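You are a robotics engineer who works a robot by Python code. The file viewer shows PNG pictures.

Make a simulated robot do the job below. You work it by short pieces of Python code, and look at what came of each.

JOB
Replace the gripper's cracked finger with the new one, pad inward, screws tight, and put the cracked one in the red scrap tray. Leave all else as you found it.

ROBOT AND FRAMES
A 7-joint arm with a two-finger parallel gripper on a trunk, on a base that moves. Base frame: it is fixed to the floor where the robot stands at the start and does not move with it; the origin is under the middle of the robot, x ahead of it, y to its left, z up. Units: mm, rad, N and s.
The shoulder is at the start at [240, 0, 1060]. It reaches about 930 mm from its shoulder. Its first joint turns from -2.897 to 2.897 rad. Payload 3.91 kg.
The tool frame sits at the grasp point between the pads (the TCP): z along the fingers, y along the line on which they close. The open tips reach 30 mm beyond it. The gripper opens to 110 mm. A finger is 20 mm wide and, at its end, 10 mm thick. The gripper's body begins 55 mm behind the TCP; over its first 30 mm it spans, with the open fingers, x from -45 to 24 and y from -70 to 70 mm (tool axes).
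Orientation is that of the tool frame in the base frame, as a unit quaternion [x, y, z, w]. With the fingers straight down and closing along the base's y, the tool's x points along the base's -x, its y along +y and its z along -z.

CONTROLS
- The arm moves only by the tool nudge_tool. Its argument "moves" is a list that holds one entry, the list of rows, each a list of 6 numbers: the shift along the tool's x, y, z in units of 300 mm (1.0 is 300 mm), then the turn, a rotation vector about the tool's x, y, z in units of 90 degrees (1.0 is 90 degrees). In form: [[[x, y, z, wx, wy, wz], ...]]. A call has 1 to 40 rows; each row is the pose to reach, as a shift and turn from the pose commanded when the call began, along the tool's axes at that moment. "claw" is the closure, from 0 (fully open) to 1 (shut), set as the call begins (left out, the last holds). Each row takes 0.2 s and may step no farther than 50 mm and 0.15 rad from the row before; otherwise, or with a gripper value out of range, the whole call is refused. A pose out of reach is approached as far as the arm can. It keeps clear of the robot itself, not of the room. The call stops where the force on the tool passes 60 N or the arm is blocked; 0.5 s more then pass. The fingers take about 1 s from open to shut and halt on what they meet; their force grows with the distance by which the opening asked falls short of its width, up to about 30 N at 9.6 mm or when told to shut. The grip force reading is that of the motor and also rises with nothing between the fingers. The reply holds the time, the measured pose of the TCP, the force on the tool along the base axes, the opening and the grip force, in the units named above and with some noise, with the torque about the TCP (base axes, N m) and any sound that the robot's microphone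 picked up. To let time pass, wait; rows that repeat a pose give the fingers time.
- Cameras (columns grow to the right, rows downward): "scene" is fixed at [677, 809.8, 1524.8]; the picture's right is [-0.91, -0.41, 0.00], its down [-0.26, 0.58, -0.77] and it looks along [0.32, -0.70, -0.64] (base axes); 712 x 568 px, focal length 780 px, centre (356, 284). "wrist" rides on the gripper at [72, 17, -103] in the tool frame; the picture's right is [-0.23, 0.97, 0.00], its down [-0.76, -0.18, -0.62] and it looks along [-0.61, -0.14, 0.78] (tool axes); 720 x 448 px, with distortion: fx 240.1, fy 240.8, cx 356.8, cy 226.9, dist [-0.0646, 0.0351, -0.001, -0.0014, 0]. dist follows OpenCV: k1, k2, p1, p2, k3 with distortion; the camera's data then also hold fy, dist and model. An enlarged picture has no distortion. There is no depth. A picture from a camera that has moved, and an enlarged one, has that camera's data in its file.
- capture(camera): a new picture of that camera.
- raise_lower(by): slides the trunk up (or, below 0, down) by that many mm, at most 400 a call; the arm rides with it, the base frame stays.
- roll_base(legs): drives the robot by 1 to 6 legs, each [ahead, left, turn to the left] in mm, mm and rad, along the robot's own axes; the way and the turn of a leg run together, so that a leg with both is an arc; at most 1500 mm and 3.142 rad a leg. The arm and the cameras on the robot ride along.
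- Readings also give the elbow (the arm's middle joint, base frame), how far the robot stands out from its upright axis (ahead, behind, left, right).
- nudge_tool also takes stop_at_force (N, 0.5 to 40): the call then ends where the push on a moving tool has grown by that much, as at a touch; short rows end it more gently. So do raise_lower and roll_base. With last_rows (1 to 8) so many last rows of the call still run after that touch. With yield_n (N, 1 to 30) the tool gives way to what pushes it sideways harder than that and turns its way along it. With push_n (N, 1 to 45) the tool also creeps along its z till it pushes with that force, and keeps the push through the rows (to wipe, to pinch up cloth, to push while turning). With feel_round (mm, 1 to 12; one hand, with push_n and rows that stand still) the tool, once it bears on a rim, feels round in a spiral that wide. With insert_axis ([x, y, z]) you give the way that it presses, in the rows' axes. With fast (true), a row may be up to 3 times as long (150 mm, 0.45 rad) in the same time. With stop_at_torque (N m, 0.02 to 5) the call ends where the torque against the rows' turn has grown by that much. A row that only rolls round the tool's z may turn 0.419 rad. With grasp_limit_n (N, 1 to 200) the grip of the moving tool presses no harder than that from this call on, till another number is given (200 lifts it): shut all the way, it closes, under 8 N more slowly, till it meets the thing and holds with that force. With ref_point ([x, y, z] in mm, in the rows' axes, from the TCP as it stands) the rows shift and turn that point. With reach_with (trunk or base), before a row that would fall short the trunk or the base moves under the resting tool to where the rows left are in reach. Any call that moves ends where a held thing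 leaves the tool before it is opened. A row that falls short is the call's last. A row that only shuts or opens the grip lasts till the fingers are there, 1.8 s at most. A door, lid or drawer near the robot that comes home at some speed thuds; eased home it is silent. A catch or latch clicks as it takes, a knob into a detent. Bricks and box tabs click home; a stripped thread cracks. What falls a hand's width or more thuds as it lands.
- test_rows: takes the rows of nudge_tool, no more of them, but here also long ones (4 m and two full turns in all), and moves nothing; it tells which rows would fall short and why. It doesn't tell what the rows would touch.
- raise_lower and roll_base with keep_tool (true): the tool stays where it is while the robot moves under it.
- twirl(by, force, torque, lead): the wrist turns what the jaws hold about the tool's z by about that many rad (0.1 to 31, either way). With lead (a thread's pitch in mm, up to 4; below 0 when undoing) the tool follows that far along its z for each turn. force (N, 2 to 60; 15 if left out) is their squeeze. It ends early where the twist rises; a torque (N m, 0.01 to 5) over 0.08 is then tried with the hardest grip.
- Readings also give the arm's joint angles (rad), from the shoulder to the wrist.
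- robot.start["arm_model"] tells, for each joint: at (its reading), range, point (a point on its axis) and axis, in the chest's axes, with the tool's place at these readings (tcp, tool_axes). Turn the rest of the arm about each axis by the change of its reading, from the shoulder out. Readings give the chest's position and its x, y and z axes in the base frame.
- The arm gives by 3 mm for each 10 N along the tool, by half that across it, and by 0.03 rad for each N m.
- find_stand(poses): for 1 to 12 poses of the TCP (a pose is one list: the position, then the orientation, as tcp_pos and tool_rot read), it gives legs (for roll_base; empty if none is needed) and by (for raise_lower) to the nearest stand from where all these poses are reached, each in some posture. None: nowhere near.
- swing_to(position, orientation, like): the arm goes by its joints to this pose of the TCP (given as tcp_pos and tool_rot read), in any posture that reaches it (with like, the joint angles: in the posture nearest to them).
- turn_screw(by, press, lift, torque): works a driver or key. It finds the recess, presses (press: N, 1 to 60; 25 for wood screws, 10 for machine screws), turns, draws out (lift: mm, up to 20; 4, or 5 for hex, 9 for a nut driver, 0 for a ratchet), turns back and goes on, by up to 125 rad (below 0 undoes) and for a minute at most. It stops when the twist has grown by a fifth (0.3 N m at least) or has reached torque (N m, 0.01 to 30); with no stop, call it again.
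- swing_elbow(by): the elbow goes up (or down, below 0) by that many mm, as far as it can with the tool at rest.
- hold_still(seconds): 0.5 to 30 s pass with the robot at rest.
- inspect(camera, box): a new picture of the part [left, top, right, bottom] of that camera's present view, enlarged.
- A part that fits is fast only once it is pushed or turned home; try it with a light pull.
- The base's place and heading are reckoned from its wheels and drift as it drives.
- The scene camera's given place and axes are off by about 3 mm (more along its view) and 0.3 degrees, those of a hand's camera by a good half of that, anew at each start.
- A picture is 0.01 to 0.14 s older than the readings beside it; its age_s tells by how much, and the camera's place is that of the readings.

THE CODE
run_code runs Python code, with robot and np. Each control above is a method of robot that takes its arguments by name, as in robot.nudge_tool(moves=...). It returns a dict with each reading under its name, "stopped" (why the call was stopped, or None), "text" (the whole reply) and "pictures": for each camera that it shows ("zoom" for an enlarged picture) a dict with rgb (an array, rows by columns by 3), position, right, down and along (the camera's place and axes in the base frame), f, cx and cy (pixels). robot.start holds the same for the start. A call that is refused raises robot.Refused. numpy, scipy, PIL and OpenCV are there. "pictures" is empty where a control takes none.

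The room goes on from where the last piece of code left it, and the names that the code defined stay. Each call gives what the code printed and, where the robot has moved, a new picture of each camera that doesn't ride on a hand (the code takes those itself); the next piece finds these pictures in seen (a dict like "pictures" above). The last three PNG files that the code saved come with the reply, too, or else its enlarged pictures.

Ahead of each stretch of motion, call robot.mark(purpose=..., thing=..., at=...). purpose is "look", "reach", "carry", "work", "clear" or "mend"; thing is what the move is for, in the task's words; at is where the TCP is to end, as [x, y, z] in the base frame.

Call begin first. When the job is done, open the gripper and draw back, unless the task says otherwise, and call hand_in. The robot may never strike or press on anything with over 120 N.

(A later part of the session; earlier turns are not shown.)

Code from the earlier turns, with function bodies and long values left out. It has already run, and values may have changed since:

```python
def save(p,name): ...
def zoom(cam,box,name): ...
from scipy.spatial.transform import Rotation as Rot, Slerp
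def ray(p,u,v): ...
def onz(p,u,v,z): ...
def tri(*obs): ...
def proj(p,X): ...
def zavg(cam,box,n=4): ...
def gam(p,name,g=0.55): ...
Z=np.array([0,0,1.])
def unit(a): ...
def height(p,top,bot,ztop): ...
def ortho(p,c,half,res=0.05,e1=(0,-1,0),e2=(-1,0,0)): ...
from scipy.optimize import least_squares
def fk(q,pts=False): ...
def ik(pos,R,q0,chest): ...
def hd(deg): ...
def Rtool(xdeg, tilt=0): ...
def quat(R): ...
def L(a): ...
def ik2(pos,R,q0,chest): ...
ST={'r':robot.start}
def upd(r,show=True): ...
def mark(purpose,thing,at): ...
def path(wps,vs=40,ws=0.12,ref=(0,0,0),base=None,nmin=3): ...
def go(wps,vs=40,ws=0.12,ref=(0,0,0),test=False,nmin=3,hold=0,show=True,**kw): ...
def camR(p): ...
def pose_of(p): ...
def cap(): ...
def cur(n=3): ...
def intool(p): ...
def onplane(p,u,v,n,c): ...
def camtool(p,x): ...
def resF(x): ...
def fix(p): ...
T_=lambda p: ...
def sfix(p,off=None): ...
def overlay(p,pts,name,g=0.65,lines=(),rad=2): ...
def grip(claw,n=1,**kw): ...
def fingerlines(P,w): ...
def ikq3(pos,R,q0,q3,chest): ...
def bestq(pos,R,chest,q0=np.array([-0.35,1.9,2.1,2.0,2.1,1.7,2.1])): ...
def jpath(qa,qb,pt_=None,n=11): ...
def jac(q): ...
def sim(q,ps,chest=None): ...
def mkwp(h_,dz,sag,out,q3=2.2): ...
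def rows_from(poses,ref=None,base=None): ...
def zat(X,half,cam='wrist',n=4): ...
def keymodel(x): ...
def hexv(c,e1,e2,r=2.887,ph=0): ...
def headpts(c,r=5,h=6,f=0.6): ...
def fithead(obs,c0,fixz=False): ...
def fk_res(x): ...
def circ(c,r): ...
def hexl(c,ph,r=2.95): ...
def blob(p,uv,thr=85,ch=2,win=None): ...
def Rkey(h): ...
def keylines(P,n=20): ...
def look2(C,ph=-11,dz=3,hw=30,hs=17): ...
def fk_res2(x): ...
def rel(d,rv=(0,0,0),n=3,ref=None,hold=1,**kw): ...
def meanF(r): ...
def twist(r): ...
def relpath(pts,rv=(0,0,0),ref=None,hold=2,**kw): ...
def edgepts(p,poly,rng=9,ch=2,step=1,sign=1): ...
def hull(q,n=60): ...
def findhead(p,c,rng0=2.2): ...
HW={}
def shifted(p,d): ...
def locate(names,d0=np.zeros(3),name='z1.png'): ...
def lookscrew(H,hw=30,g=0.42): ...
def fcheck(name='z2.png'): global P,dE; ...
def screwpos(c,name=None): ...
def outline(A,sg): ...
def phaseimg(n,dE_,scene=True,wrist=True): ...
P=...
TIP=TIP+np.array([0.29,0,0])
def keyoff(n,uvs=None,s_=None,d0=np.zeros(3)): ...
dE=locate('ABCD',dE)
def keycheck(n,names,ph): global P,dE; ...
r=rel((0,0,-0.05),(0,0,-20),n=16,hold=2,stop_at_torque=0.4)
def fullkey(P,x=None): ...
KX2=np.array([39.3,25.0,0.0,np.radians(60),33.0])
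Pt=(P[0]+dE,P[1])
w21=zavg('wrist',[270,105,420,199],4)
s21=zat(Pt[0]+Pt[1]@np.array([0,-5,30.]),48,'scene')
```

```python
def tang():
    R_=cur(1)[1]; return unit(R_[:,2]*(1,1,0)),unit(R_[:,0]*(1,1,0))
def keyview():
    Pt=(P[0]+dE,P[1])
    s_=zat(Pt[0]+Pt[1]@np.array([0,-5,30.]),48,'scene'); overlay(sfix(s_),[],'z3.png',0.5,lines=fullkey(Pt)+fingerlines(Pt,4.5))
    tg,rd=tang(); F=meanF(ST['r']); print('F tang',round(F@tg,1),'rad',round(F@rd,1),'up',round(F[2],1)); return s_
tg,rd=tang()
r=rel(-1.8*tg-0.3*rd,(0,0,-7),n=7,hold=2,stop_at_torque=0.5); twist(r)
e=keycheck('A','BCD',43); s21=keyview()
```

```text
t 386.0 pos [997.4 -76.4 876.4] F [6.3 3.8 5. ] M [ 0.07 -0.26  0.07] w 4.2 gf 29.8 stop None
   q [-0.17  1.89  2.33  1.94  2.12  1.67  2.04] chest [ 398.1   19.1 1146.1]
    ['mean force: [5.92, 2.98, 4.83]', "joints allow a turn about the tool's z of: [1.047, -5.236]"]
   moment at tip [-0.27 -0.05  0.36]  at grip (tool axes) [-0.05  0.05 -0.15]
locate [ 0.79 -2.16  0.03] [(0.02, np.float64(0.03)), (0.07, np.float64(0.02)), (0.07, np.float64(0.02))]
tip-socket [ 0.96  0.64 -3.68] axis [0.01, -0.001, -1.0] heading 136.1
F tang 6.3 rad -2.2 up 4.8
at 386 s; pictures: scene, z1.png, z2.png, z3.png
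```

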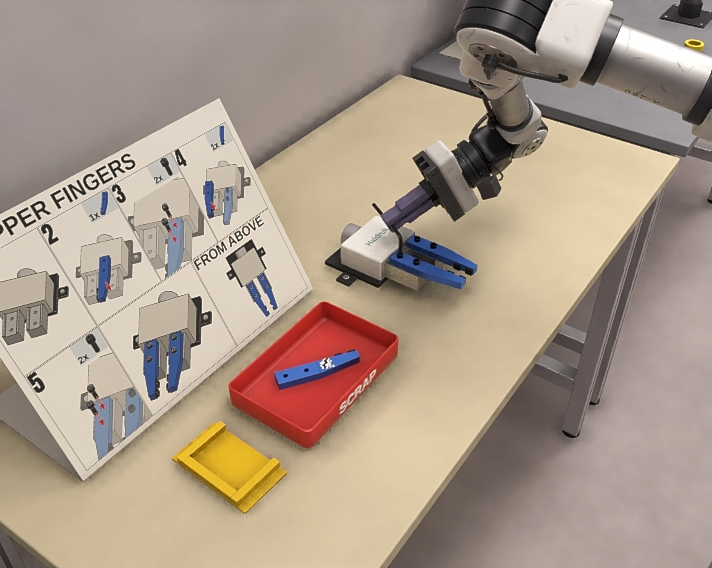

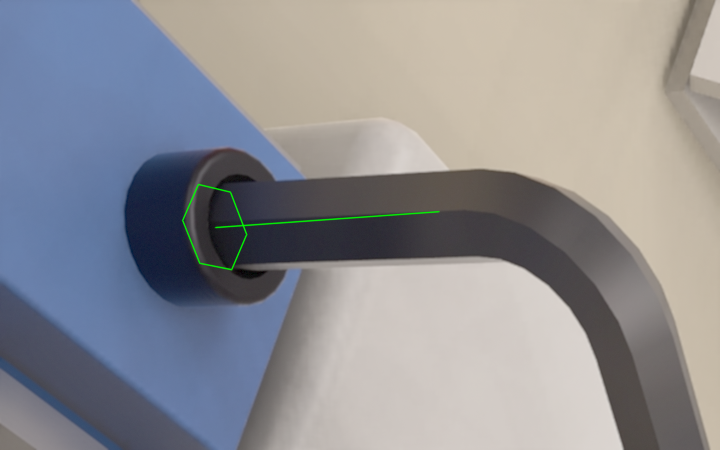

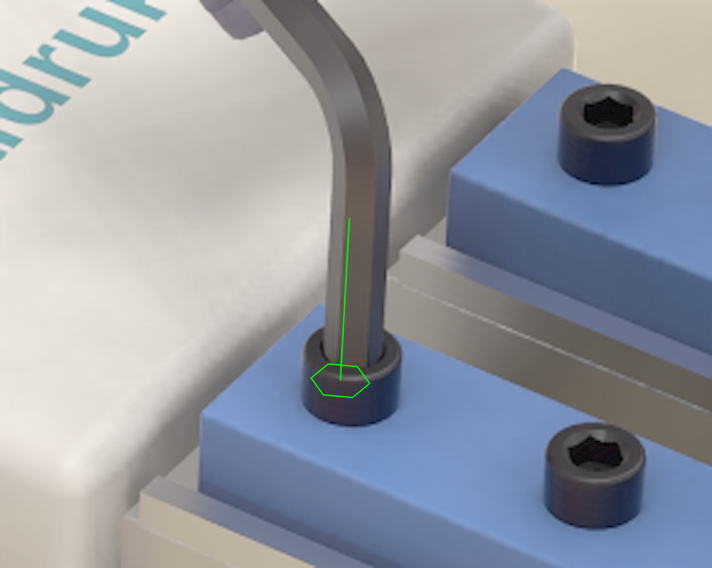

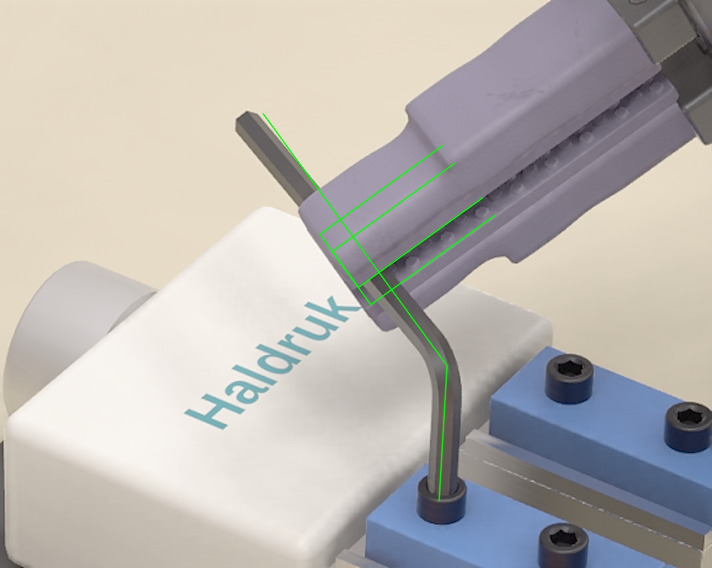

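```python
tg,rd=tang()
r=rel(-0.8*tg-0.3*rd,(0,0,-10),n=8,hold=2,stop_at_torque=0.5); twist(r)
e=keycheck('A','BCD',43); s21=keyview()
```

```text
t 388.1 pos [989.6 -78.9 875.1] F [8.3 3.3 5.5] M [-0.06 -0.3   0.14] w 4.4 gf 30.2 stop None
   q [-0.23  1.89  2.32  2.05  2.29  1.64  2.09] chest [ 398.2   19.  1145.9]
    ['mean force: [7.45, 3.29, 5.41]', "joints allow a turn about the tool's z of: [1.047, -5.585]"]
   moment at tip [-0.45  0.01  0.49]  at grip (tool axes) [ 0.01  0.05 -0.26]
locate [ 0.39 -1.77 -0.26] [(0.02, np.float64(0.03)), (0.07, np.float64(0.02)), (0.07, np.float64(0.03))]
tip-socket [ 1.18  0.57 -3.74] axis [0.012, -0.003, -1.0] heading 126.4
F tang 8.0 rad -1.7 up 5.4
at 388 s; pictures: scene, z1.png, z2.png, z3.png
```

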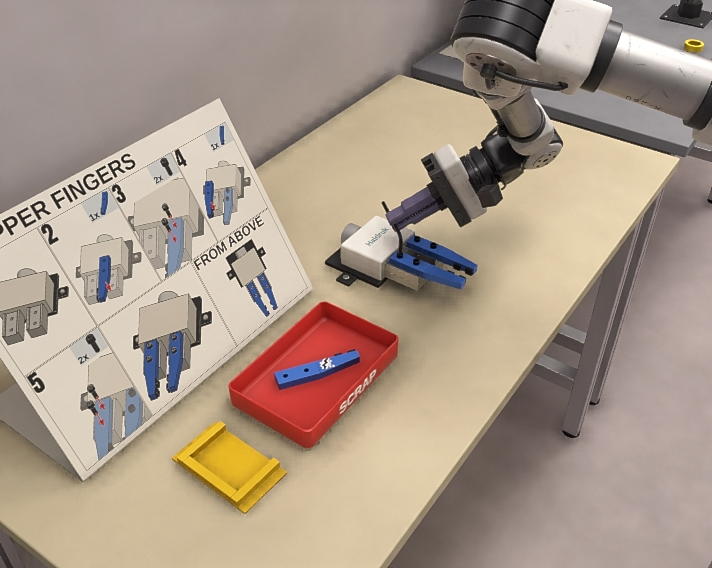

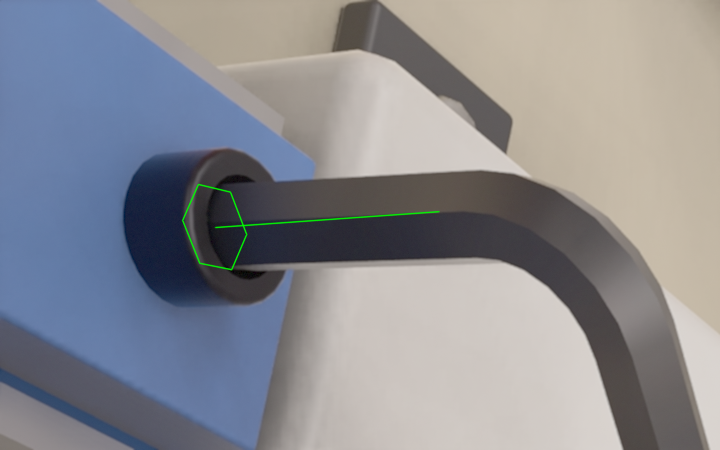

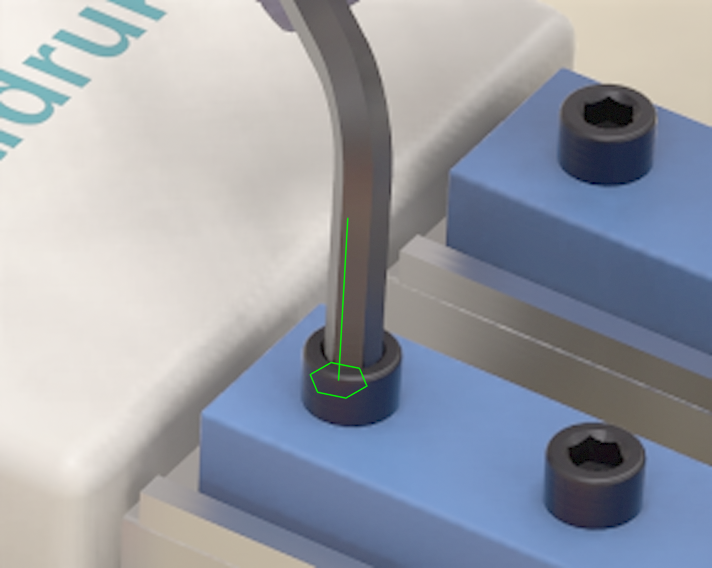

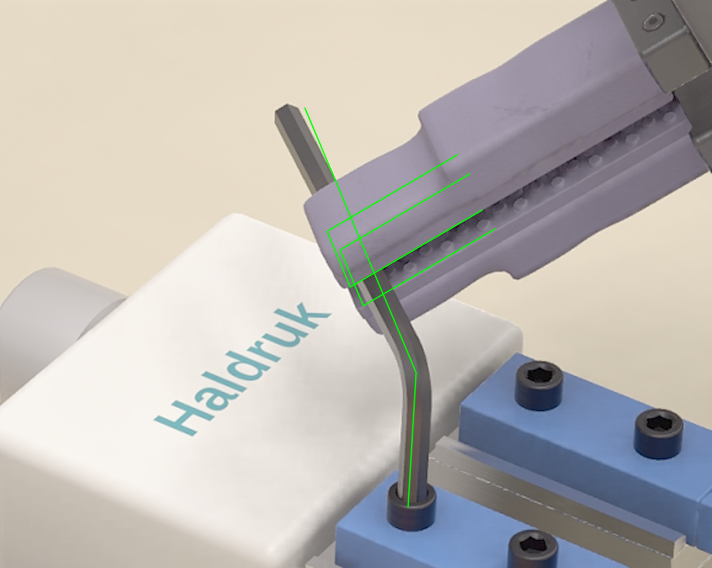

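```python
tg,rd=tang()
r=rel(-1.3*tg+0.9*rd+0.15*Z,(0,0,-18),n=12,hold=2,stop_at_torque=0.5); twist(r)
e=keycheck('A','BCD',43); s21=keyview()
```

```text
t 391.0 pos [976.4 -76.6 874.9] F [11.3  2.4  2.3] M [-0.11 -0.26  0.23] w 4.4 gf 30.2 stop None
   q [-0.38  1.88  2.32  2.23  2.62  1.56  2.21] chest [ 398.5   19.1 1146.3]
    ['mean force: [11.44, 2.41, 3.17]', "joints allow a turn about the tool's z of: [1.047, -5.585]"]
   moment at tip [-0.36  0.29  0.71]  at grip (tool axes) [-0.    0.14 -0.27]
locate [ 0.68 -0.66 -0.51] [(0.02, np.float64(0.03)), (0.1, np.float64(0.03)), (0.09, np.float64(0.03))]
tip-socket [ 1.59  0.41 -3.66] axis [0.013, -0.008, -1.0] heading 108.5
F tang 11.6 rad -1.3 up 3.2
at 391 s; pictures: scene, z1.png, z2.png, z3.png
```

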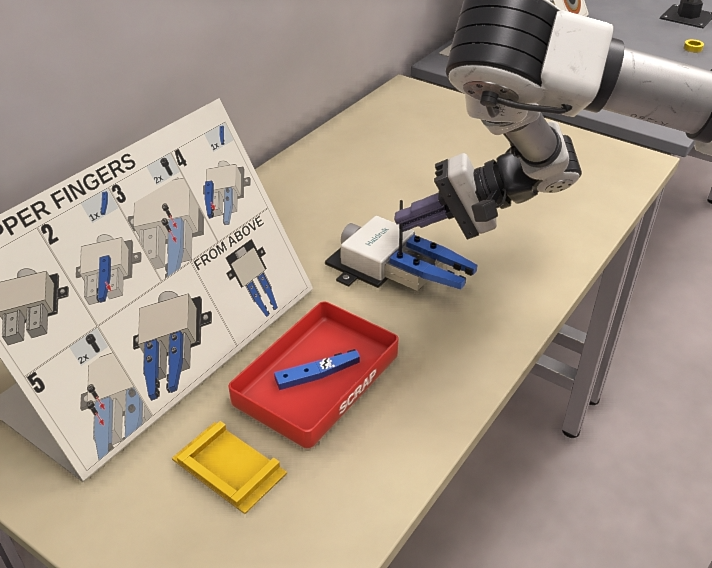

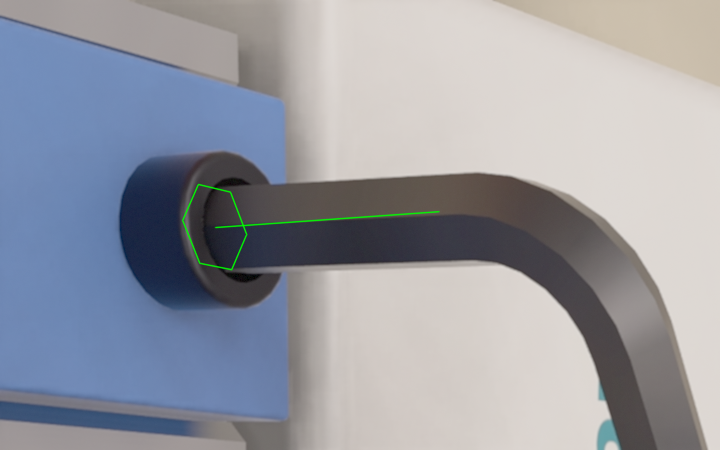

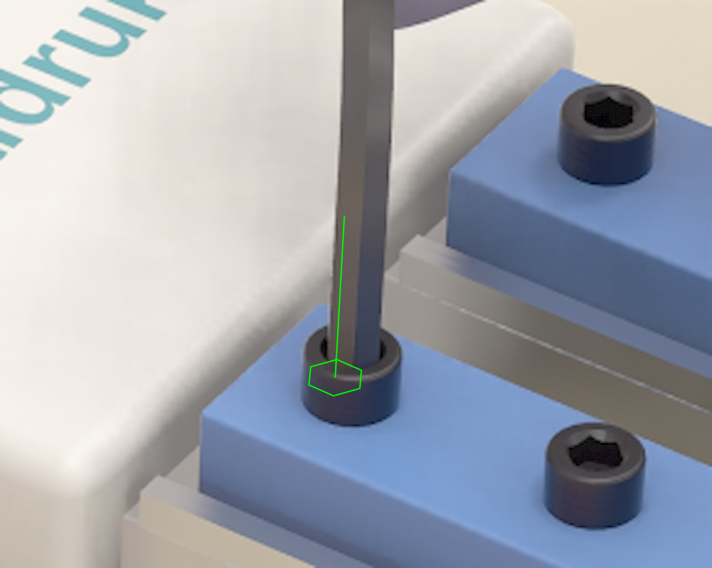

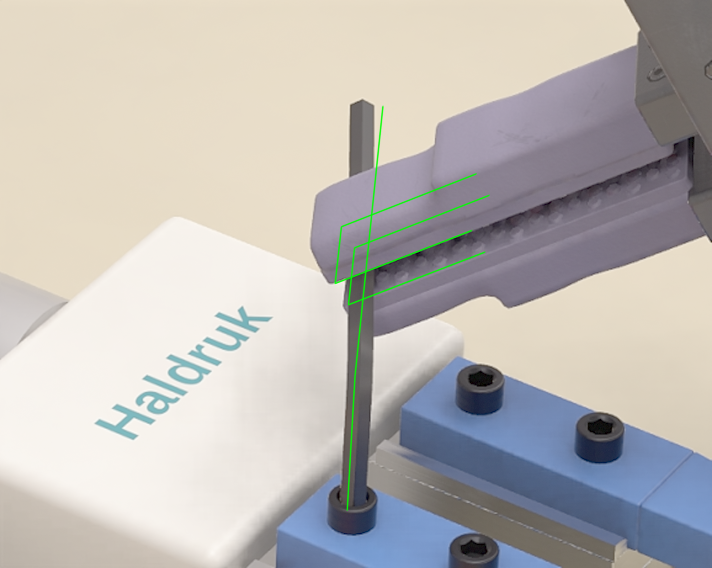

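```python
tg,rd=tang(); p0,R0=cur(1); R_=Rot.from_rotvec(Z*np.radians(-8.5)).as_matrix()@R0
tx=robot.test_rows(moves=[rows_from([(p0+R0@TIP-0.7*tg-R_@TIP,R_)])])['text']; print(tx, sim(ST['r']['joint angles'],[(p0+R0@TIP-0.7*tg-R_@TIP,R_)]))
if 'every row' in tx:
    r=rel(-0.7*tg+0.6*rd,(0,0,-8.5),n=7,hold=2,stop_at_torque=0.4); twist(r)
    e=keycheck('A','BCD',43); s21=keyview()
```

```text
every row is in reach [[-0.42  1.92  2.37  2.29  2.76  1.47  2.22]]
t 393.0 pos [969.3 -77.1 874.5] F [14.8 -0.3  1.9] M [-0.24 -0.32  0.09] w 4.4 gf 29.6 stop None
   q [-0.47  1.88  2.32  2.29  2.79  1.49  2.28] chest [ 399.1   19.5 1145.2]
    ['mean force: [15.73, 0.35, 2.37]', "joints allow a turn about the tool's z of: [0.873, -5.411]"]
   moment at tip [-0.35  0.44  0.74]  at grip (tool axes) [-0.03 -0.01 -0.29]
locate [ 0.66 -1.78  0.16] [(0.02, np.float64(0.03)), (0.1, np.float64(0.05)), (0.08, np.float64(0.04))]
tip-socket [ 1.84  0.07 -3.89] axis [0.01, -0.015, -1.0] heading 99.9
F tang 15.6 rad -2.3 up 2.4
at 393 s; pictures: scene, z1.png, z2.png, z3.png
```

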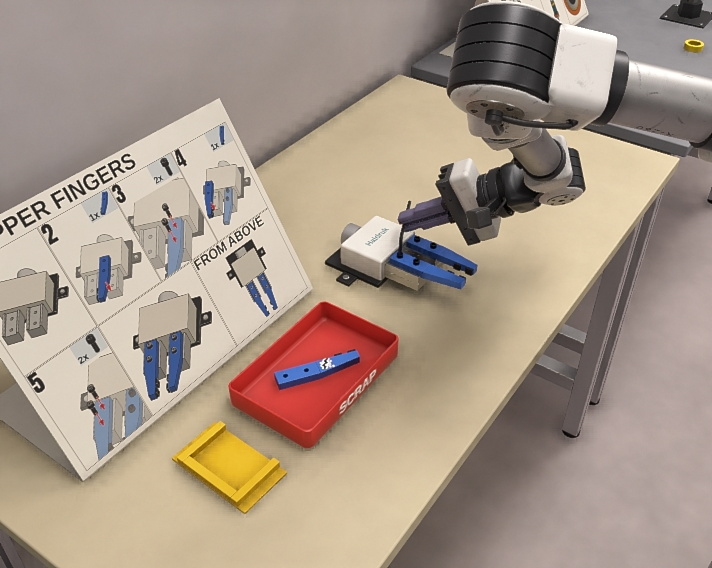

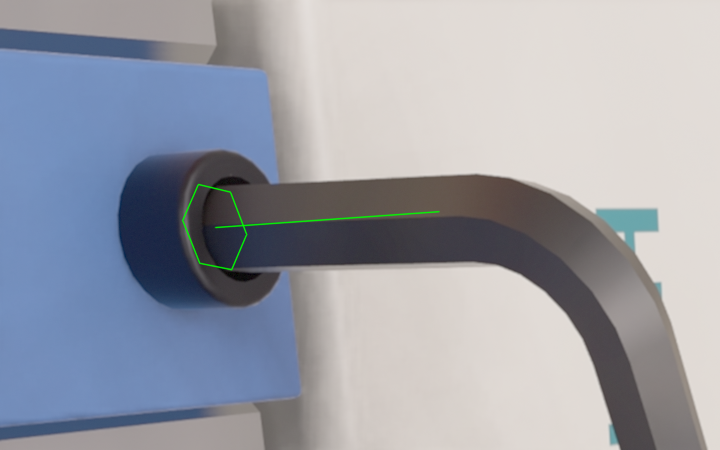

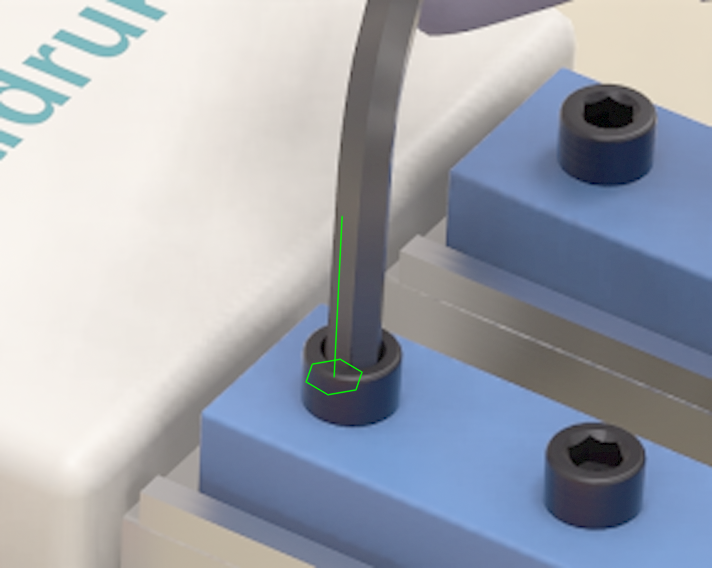

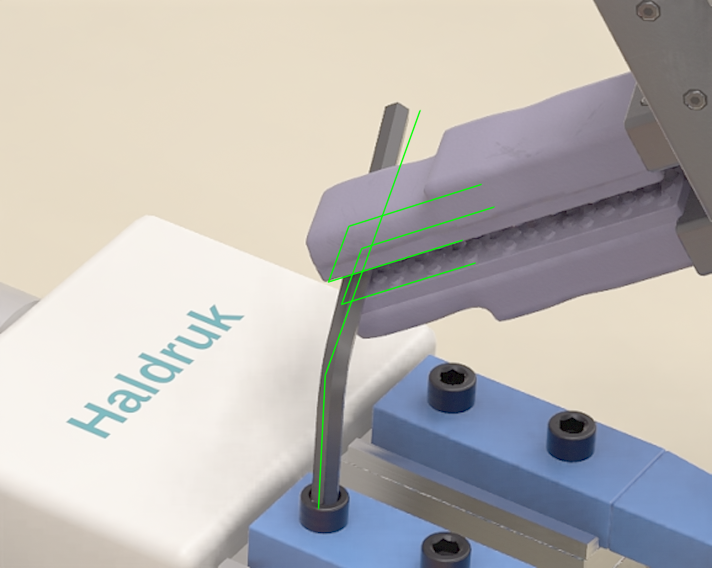

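```python
tg,rd=tang()
mark('clear','inner screw',cur(1)[0]+Z*10)
r=rel(4.2*tg-0.4*rd-0.4*Z,(0,0,3.0),n=4,hold=2); twist(r)
e=keycheck('A','BCD',43); s21=keyview()
```

```text
t 394.2 pos [970.7 -77.2 874.2] F [2.6 1.4 6. ] M [ 0.05 -0.15  0.01] w 4.0 gf 30.1 stop None
   q [-0.45  1.86  2.31  2.27  2.74  1.52  2.28] chest [ 398.3   18.3 1145.4]
    ['mean force: [3.67, 0.15, 4.94]', "joints allow a turn about the tool's z of: [0.873, -5.585]"]
   moment at tip [-0.17  0.08  0.17]  at grip (tool axes) [-0.01  0.03  0.01]
locate [-0.19 -1.75 -0.15] [(0.04, np.float64(0.03)), (0.1, np.float64(0.03)), (0.09, np.float64(0.03))]
tip-socket [ 1.15 -0.3  -4.19] axis [0.007, -0.003, -1.0] heading 102.3
F tang 3.6 rad -0.6 up 4.9
at 394 s; pictures: scene, z1.png, z2.png, z3.png
```

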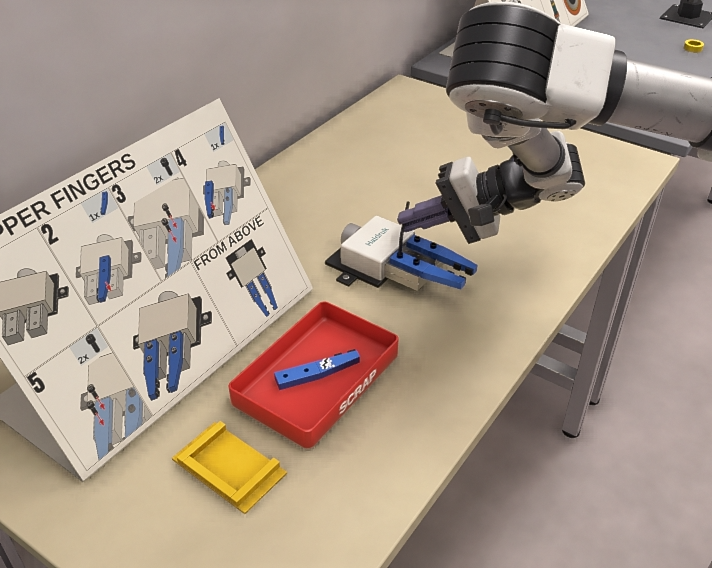

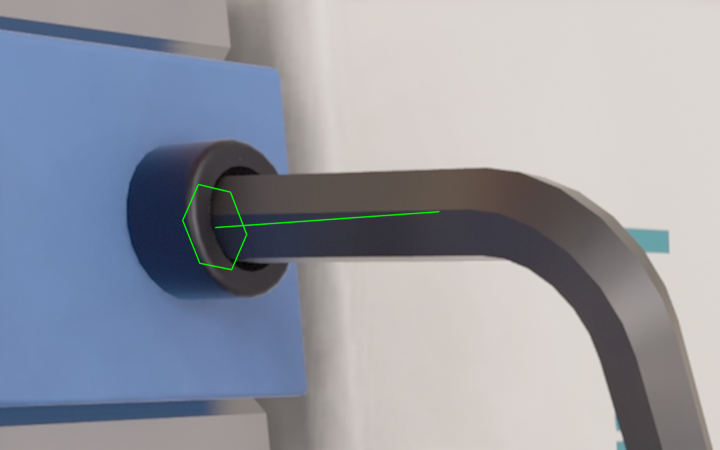

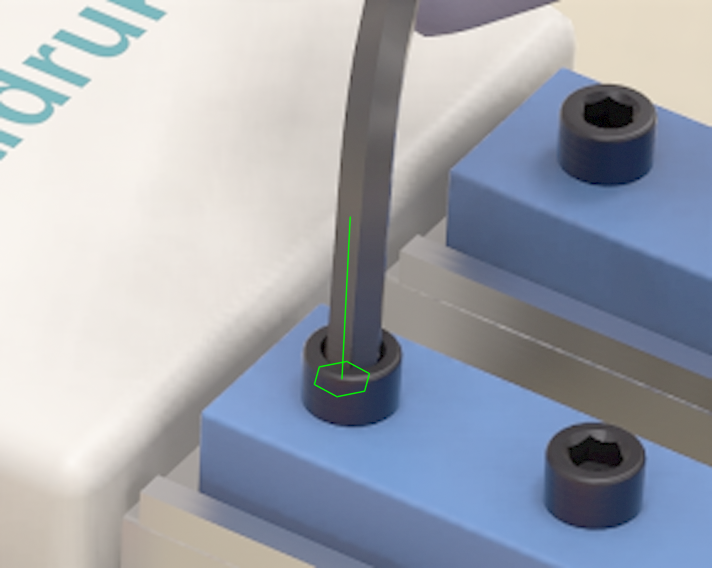

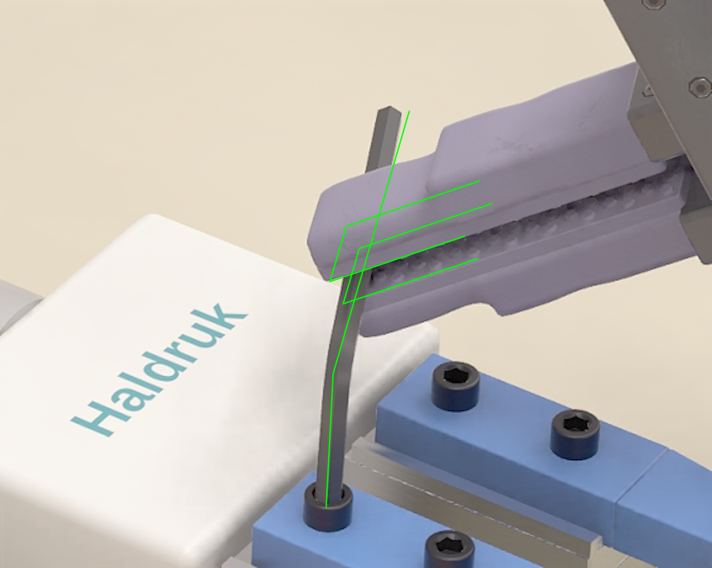

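```python
tg,rd=tang()
r=relpath([0.6*tg+0.5*Z,0.8*tg+1.3*Z]+[0.8*tg+z*Z for z in (2.5,4,6,8.5)],rv=(0,0,1.5),hold=0,stop_at_force=10)
KX2=np.array([39.3,25.6,np.radians(3.2),np.radians(60),33.0]); _,RK2,_=keymodel(KX2)
RB=Rtool(182.0,0)@RK2.T
p0,R0=cur(1); t=p0+R0@TIP; te=HW['B']-dE+Z*9
sl=Slerp([0,1],Rot.from_matrix([R0,RB]))
wp=[(t+Z*6,sl(0.05).as_matrix()),(te+Z*3,sl(0.95).as_matrix()),(te,RB)]
ps=go(wp,vs=12,ws=0.13,ref=TIP,test=True); print(sim(ST['r']['joint angles'],ps)[-1])
if not r['stopped'] and 'every row' in robot.test_rows(moves=[rows_from(ps)])['text']:
    mark('carry','hex key to the outer screw',HW['B']-RB@TIP); go(wp,vs=12,ws=0.13,ref=TIP,hold=1)
    P=cur(1); dE=locate('ABC',dE)
    w20=zavg('wrist',[270,110,334,150],6); gam(w20,'z1.png',0.45)
    s20=zat(HW['B']+Z*12,22,'scene',6); overlay(sfix(s20),[],'z2.png',0.5)
    s21=keyview()
```

```text
t 395.8 pos [970.9 -78.4 881.7] F [ 0.4  0.4 -0.3] M [-0.01  0.    0.01] w 4.0 gf 30.0 stop None
   q [-0.45  1.88  2.29  2.27  2.69  1.52  2.29] chest [ 398.5   18.3 1145.3]
    ["joints allow a turn about the tool's z of: [0.873, -5.585]"]
13 every row is in reach
[-0.26  1.57  1.97  1.52  1.91  2.16  1.91]
t 398.7 pos [994.5 -50.3 888.5] F [ 0.1  0.4 -0.3] M [0.   0.01 0.02] w 4.0 gf 29.2 stop None
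   q [-0.13  1.78  2.25  1.51  1.61  1.92  1.87] chest [ 398.6   18.3 1145.8]
    ["joints allow a turn about the tool's z of: [1.047, -4.887]"]
locate [ 0.96 -2.14  0.49] [(0.09, np.float64(0.04)), (0.1, np.float64(0.03)), (0.01, np.float64(0.04))]
F tang 0.4 rad -0.1 up -0.3
at 399 s; pictures: scene, z1.png, z2.png, z3.png
```

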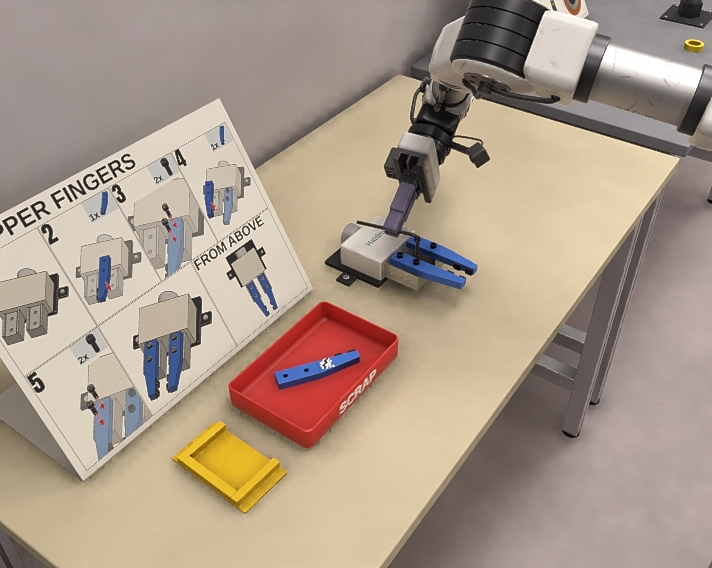

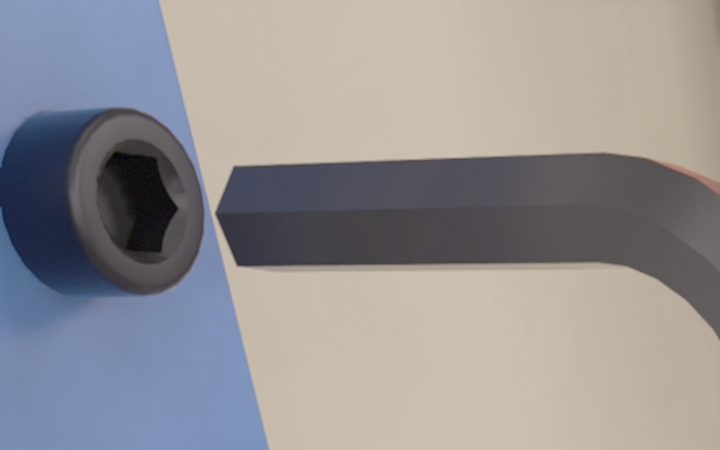

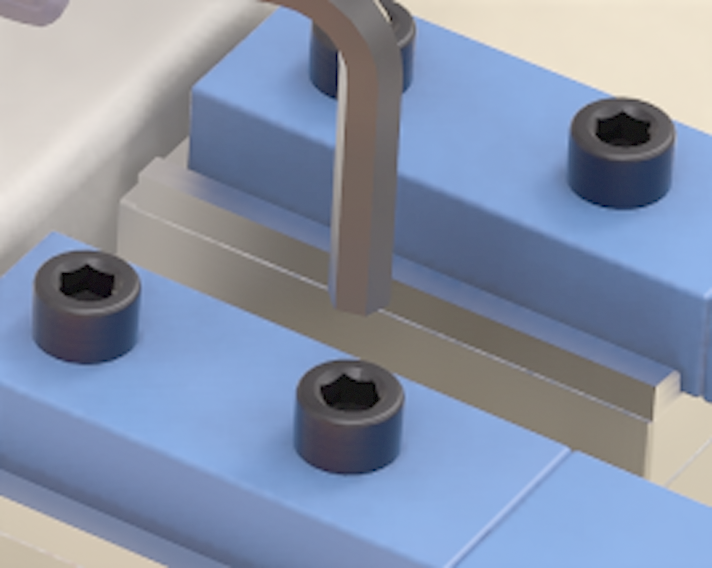

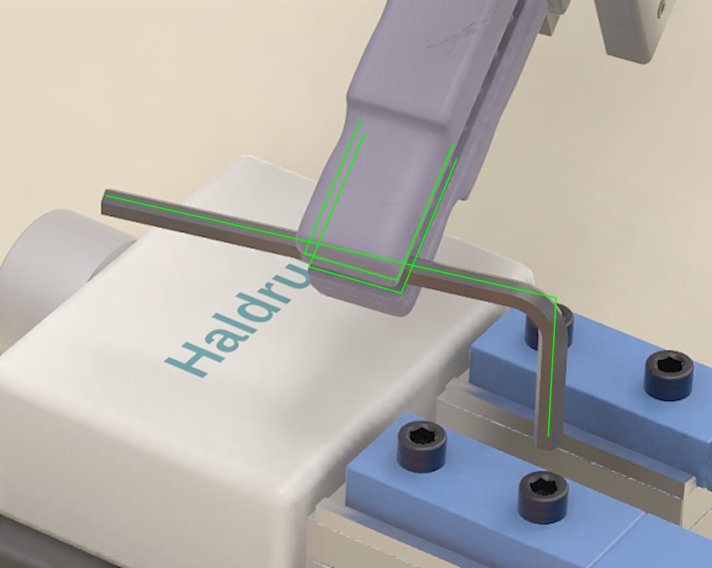

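```python
wH=shifted(fix(zat(HW['B']-3*Z-dE,24,n=3)),dE); uvH,_,_=findhead(wH,HW['B']); dE0=dE.copy()
def res3(x):
    tp,Rr,b=keymodel(x[:5]); d=x[5:8]; q=proj(T_(w20),hexv(tp,Rr[:,0],Rr[:,1]))
    r=list((q[[0,5,4]]-np.array([(234,166),(216,213),(237,265)])).ravel())
    q2=proj(T_(w20),hexv(tp-Rr[:,2]*20,Rr[:,0],Rr[:,1]))
    for i,pt_ in ((0,(560,154)),(5,(560,204.5)),(4,(560,262))):
        u_=unit(q2[i]-q[i]); e=np.array(pt_)-q[i]; r.append(u_[0]*e[1]-u_[1]*e[0])
    W=lambda X:P[0]+d+P[1]@X
    r+=list((proj(sfix(s20),W(tp))-(360,300))/1.5)+list((proj(sfix(s21),W(b-92.3*Rr[:,0]))-(104,202))/1.5)+list((proj(sfix(s21),W(b-20*Rr[:,0]))-(458,283))/(50,1.5))
    r+=list((proj(shifted(wH,d-dE0),HW['B'])-uvH)/1.5)
    return np.r_[r,(x[:5]-KX2)/np.array([1,1,0.03,0.01,0.4]),(d-dE0)/0.7]
f_=least_squares(res3,np.r_[KX2,dE0]); print(f_.x,np.degrees(f_.x[2:4])); print(f_.fun)
KX2=f_.x[:5].copy(); TIP,RK,_=keymodel(KX2); e2=P[0]+f_.x[5:]+P[1]@TIP-HW['B']; R_=P[1]@RK
print(TIP,'tip-socket',e2,R_[:,2].round(3).tolist(),np.degrees(np.arctan2(R_[1,0],R_[0,0])))
dE=locate('AC',dE,'z3.png'); TIPL=P[1].T@(HW['B']+e2-P[0]-dE); print(TIPL)
gam({'rgb':np.hstack([phaseimg('A',dE,scene=False),phaseimg('B',dE,scene=False)])},'z2.png',0.35)
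```

```text
[39.23 26.03  0.06  1.03 32.91  1.03 -1.54 -0.13] [ 3.62 59.16]
[-0.12 -0.7  -1.17 -0.48  0.16  0.54  0.96  0.54 -0.26 -4.75 -2.59 -2.47  0.25 -0.09 -1.84  1.66  2.3  -0.07  0.43  0.24 -1.47 -0.23  0.1   0.85
 -0.88]
[ 40.22 -28.25  40.39] tip-socket [ 0.65 -1.17  9.7 ] [-0.009, 0.015, -1.0] -177.24910442180075
locate [ 1.06 -2.03  0.25] [(0.03, np.float64(0.03)), (0.03, np.float64(0.03))]
[ 40.26 -28.33  41.  ]
at 399 s; pictures: z3.png, z2.png
```

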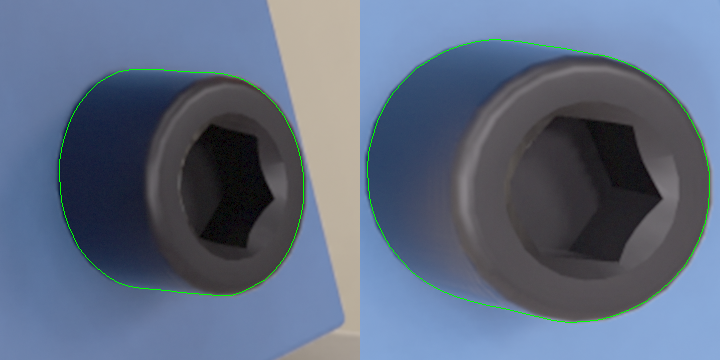

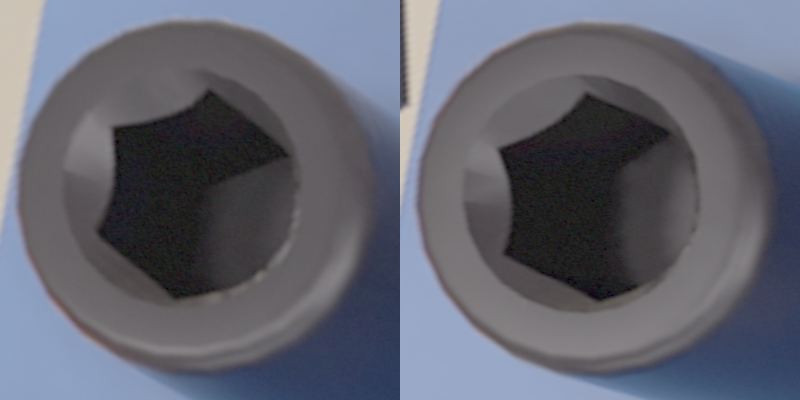

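```python
mark('work','outer screw of the new finger',HW['B']-RB@TIP)
rv=np.degrees(Rot.from_matrix(Rkey(182.4)@P[1].T).as_rotvec())*(0.6,0.8,1); print(rv)
d=Z*2.2-e2; d[:2]*=0.85
relpath([d*(0.6,0.6,0.25),d*(1,1,0.6),d*(1,1,0.87),d],rv=rv,hold=2,stop_at_force=3)
e=keycheck('B','AC',2.6)
```

```text
[-0.53 -0.41 -0.35]
t 400.1 pos [992.6 -48.8 881. ] F [0.3 0.5 0.3] M [ 0.01  0.01 -0.05] w 4.0 gf 30.2 stop None
   q [-0.13  1.77  2.26  1.53  1.63  1.9   1.85] chest [ 398.5   18.3 1145.8]
    ['mean force: [-0.14, 0.0, -0.55]', "joints allow a turn about the tool's z of: [1.047, -4.712]"]
locate [ 0.99 -1.76  0.41] [(0.01, np.float64(0.04)), (0.01, np.float64(0.03))]
tip-socket [ 0.06 -0.41  1.9 ] axis [0.004, 0.006, -1.0] heading -177.8
at 400 s; pictures: scene, z3.png, z1.png, z2.png
```

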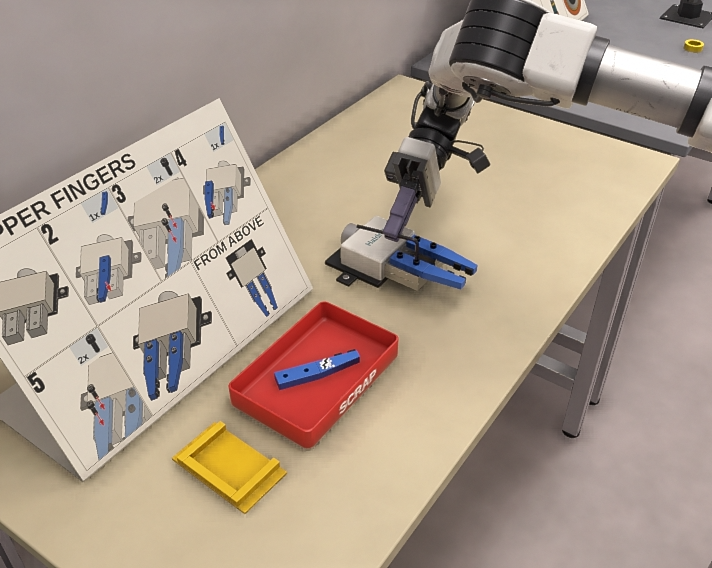

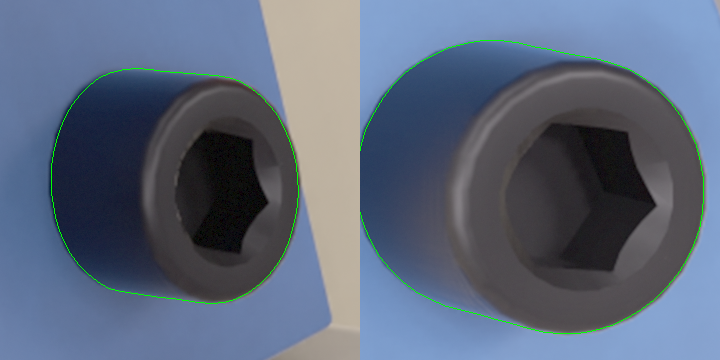

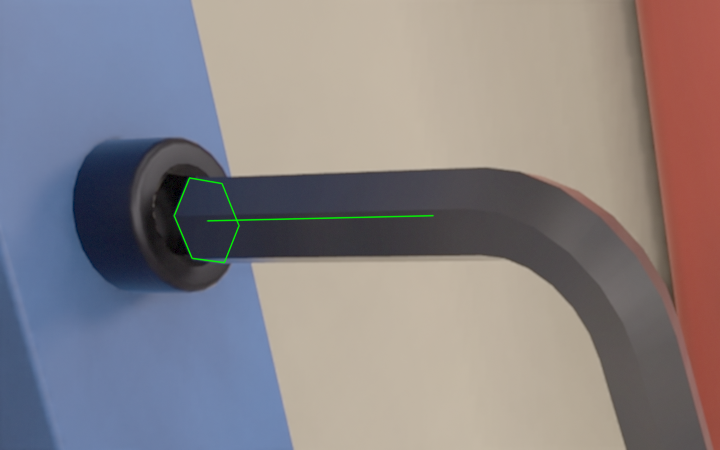

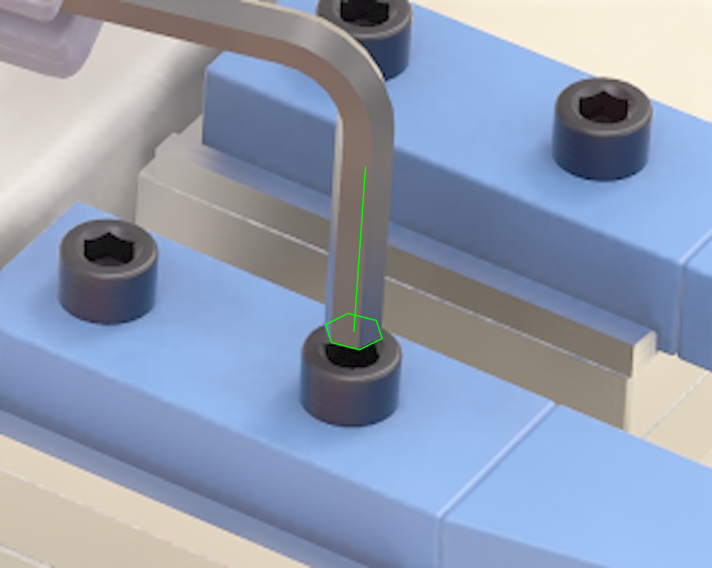

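```python
dx,dy=-0.05,0.35
r=relpath([(dx*.7,dy*.7,-0.4)]+[(dx,dy,-z) for z in np.linspace(1.1,6.0,8)],stop_at_force=4); twist(r)
e=keycheck('B','AC',2.6)
```

```text
t 402.5 pos [992.4 -49.1 876.5] F [ 1.1 -0.3  2.7] M [ 0.07  0.09 -0.03] w 4.0 gf 30.3 stop None
   q [-0.13  1.76  2.27  1.52  1.63  1.9   1.85] chest [ 398.3   18.3 1145.8]
    ['mean force: [0.21, 0.21, 2.09]', "joints allow a turn about the tool's z of: [1.047, -4.712]"]
   moment at tip [ 0.02  0.02 -0.02]  at grip (tool axes) [-0.02  0.03  0.1 ]
locate [ 0.3  -1.24 -0.4 ] [(0.02, np.float64(0.03)), (0.02, np.float64(0.03))]
tip-socket [-0.02 -0.09 -3.46] axis [0.002, 0.008, -1.0] heading -177.9
at 403 s; pictures: scene, z3.png, z1.png, z2.png
```

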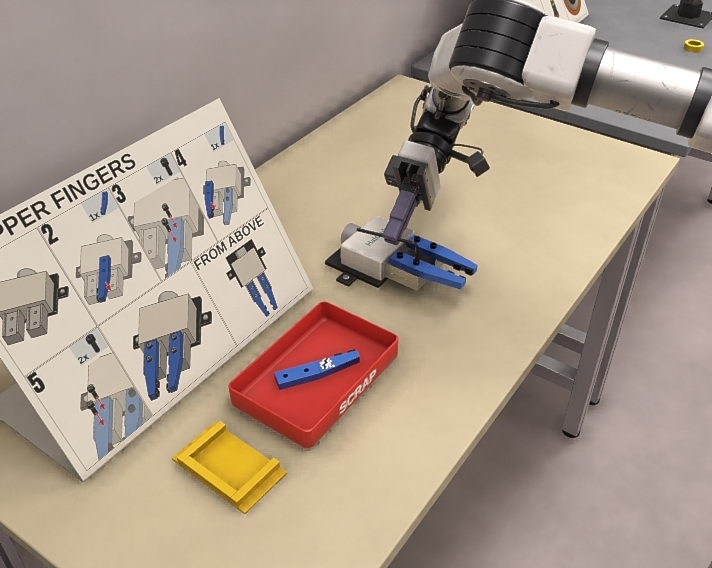

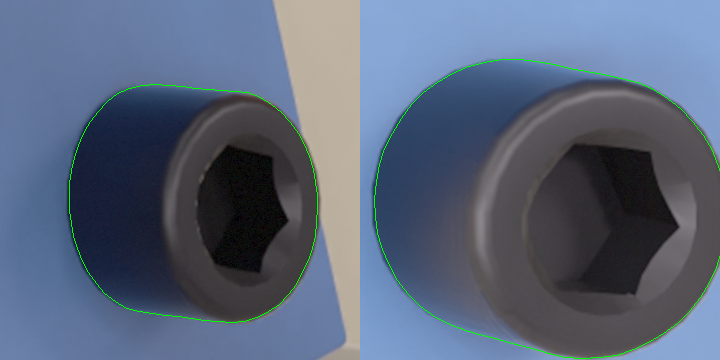

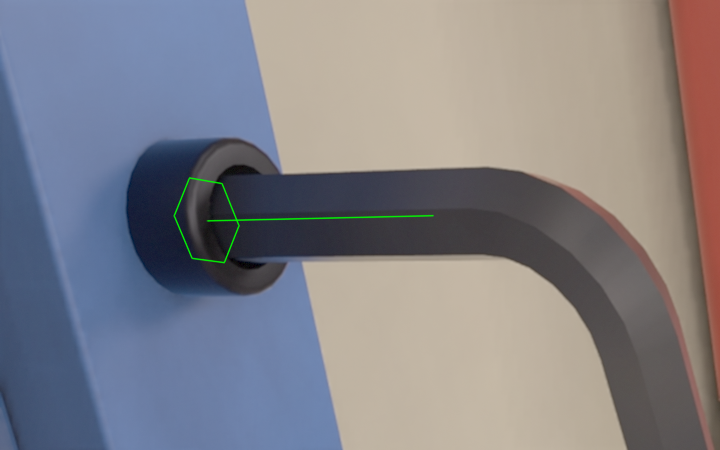

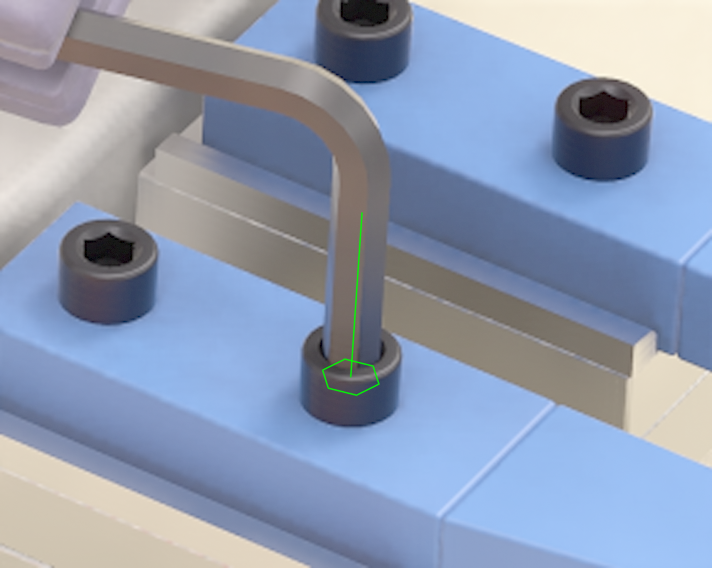

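```python
def stroke(a0,a1,n,**kw):
    p0,R0=cur(1); c=p0+R0@TIP; tg,rd=tang(); pull=lambda a:6.3*np.interp(a,[0,4,8,65],[0,0,0.15,0.85]); ps=[]
    for a in np.linspace(a0,a1,n+1)[1:]:
        Q=Rot.from_rotvec(-Z*np.radians(a-a0)).as_matrix(); R_=Q@R0
        ps.append((c+pull(a0)*tg-pull(a)*(Q@tg)-R_@TIP,R_))
    rows=rows_from(ps,base=(p0,R0)); return upd(robot.nudge_tool(moves=[rows+rows[-1:]*2],**kw))
r=stroke(0,40,22,stop_at_torque=0.6); twist(r)
e=keycheck('B','ACD',2.6); s21=keyview()
```

```text
t 407.4 pos [971.1 -68.2 875.9] F [ 7.5  5.  -0.1] M [ 0.06 -0.23  0.12] w 4.0 gf 30.1 stop None
   q [-0.2   1.87  2.3   2.    2.09  1.73  1.95] chest [ 399.5   18.8 1147.2]
    ['mean force: [7.36, 4.94, 0.13]', "joints allow a turn about the tool's z of: [1.047, -5.061]"]
   moment at tip [-0.17  0.11  0.5 ]  at grip (tool axes) [-0.09  0.09 -0.17]
locate [ 0.51 -2.   -0.66] [(0.04, np.float64(0.04)), (0.1, np.float64(0.04)), (0.1, np.float64(0.04))]
tip-socket [ 0.97  0.78 -3.95] axis [0.021, 0.003, -1.0] heading 142.8
F tang 8.6 rad -2.4 up 0.1
at 407 s; pictures: scene, z1.png, z2.png, z3.png
```

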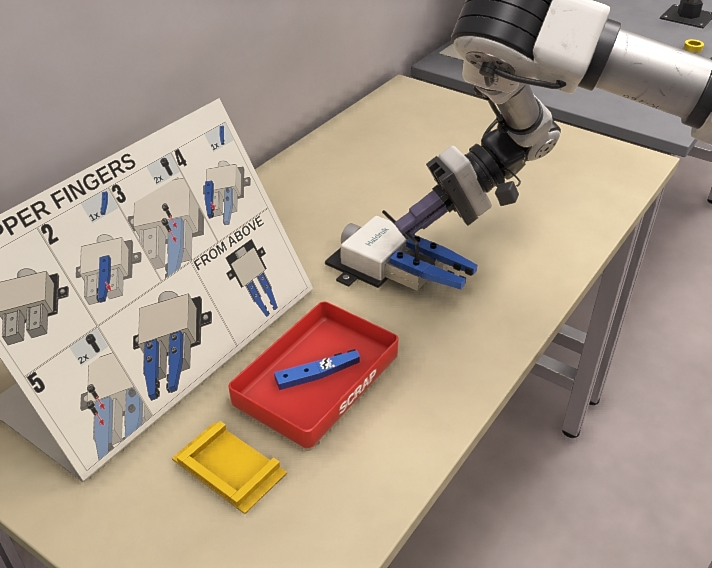

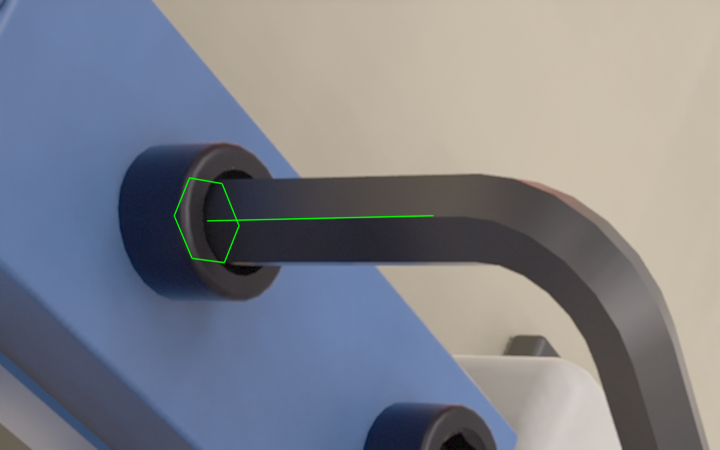

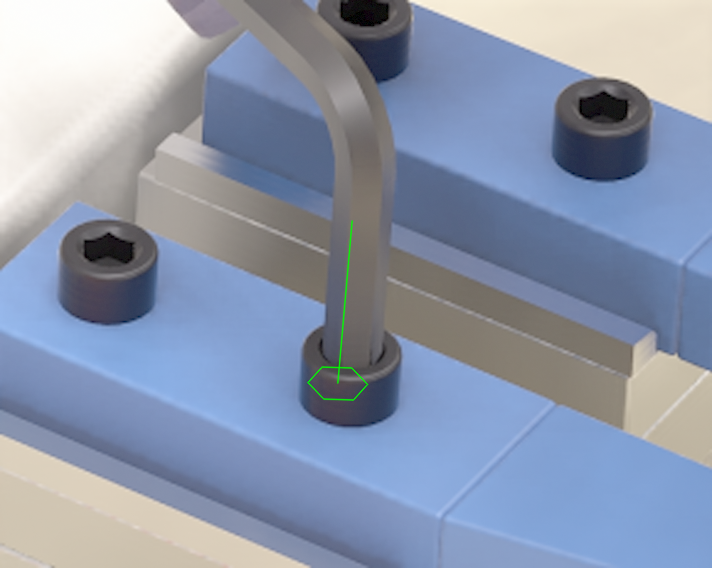

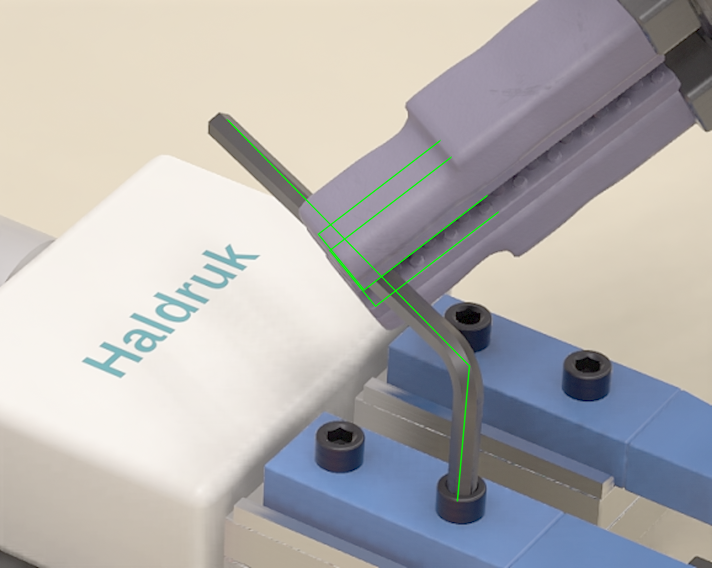

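```python
p0,R0=cur(1); c=p0+R0@TIP; tg,rd=tang(); ps=[]
for k in np.linspace(0,1,16)[1:]:
    Q=Rot.from_rotvec(-Z*np.radians(24*k)).as_matrix(); R_=Q@R0; m=min(1,3*k)
    ps.append((c+3.0*tg-(3.0+2.0*k+0.3*m)*(Q@tg)-0.3*m*rd-0.5*m*Z-R_@TIP,R_))
rows=rows_from(ps,base=(p0,R0)); r=upd(robot.nudge_tool(moves=[rows+rows[-1:]*2],stop_at_torque=0.5)); twist(r)
e=keycheck('B','ACD',2.6); s21=keyview()
```

```text
t 410.9 pos [954.2 -70.8 875.4] F [14.6  4.2  2.2] M [-0.03 -0.36  0.18] w 4.6 gf 30.0 stop None
   q [-0.34  1.89  2.32  2.25  2.5   1.64  2.07] chest [ 398.7   20.4 1145.6]
    ['mean force: [15.01, 4.75, 2.16]', "joints allow a turn about the tool's z of: [1.047, -5.585]"]
   moment at tip [-0.34  0.35  0.82]  at grip (tool axes) [-0.08  0.11 -0.24]
locate [ 0.15  0.15 -0.25] [(0.06, np.float64(0.03)), (0.14, np.float64(0.02)), (0.11, np.float64(0.03))]
tip-socket [ 2.    0.39 -4.22] axis [0.023, -0.012, -1.0] heading 118.9
F tang 15.6 rad -2.2 up 2.2
at 411 s; pictures: scene, z1.png, z2.png, z3.png
```

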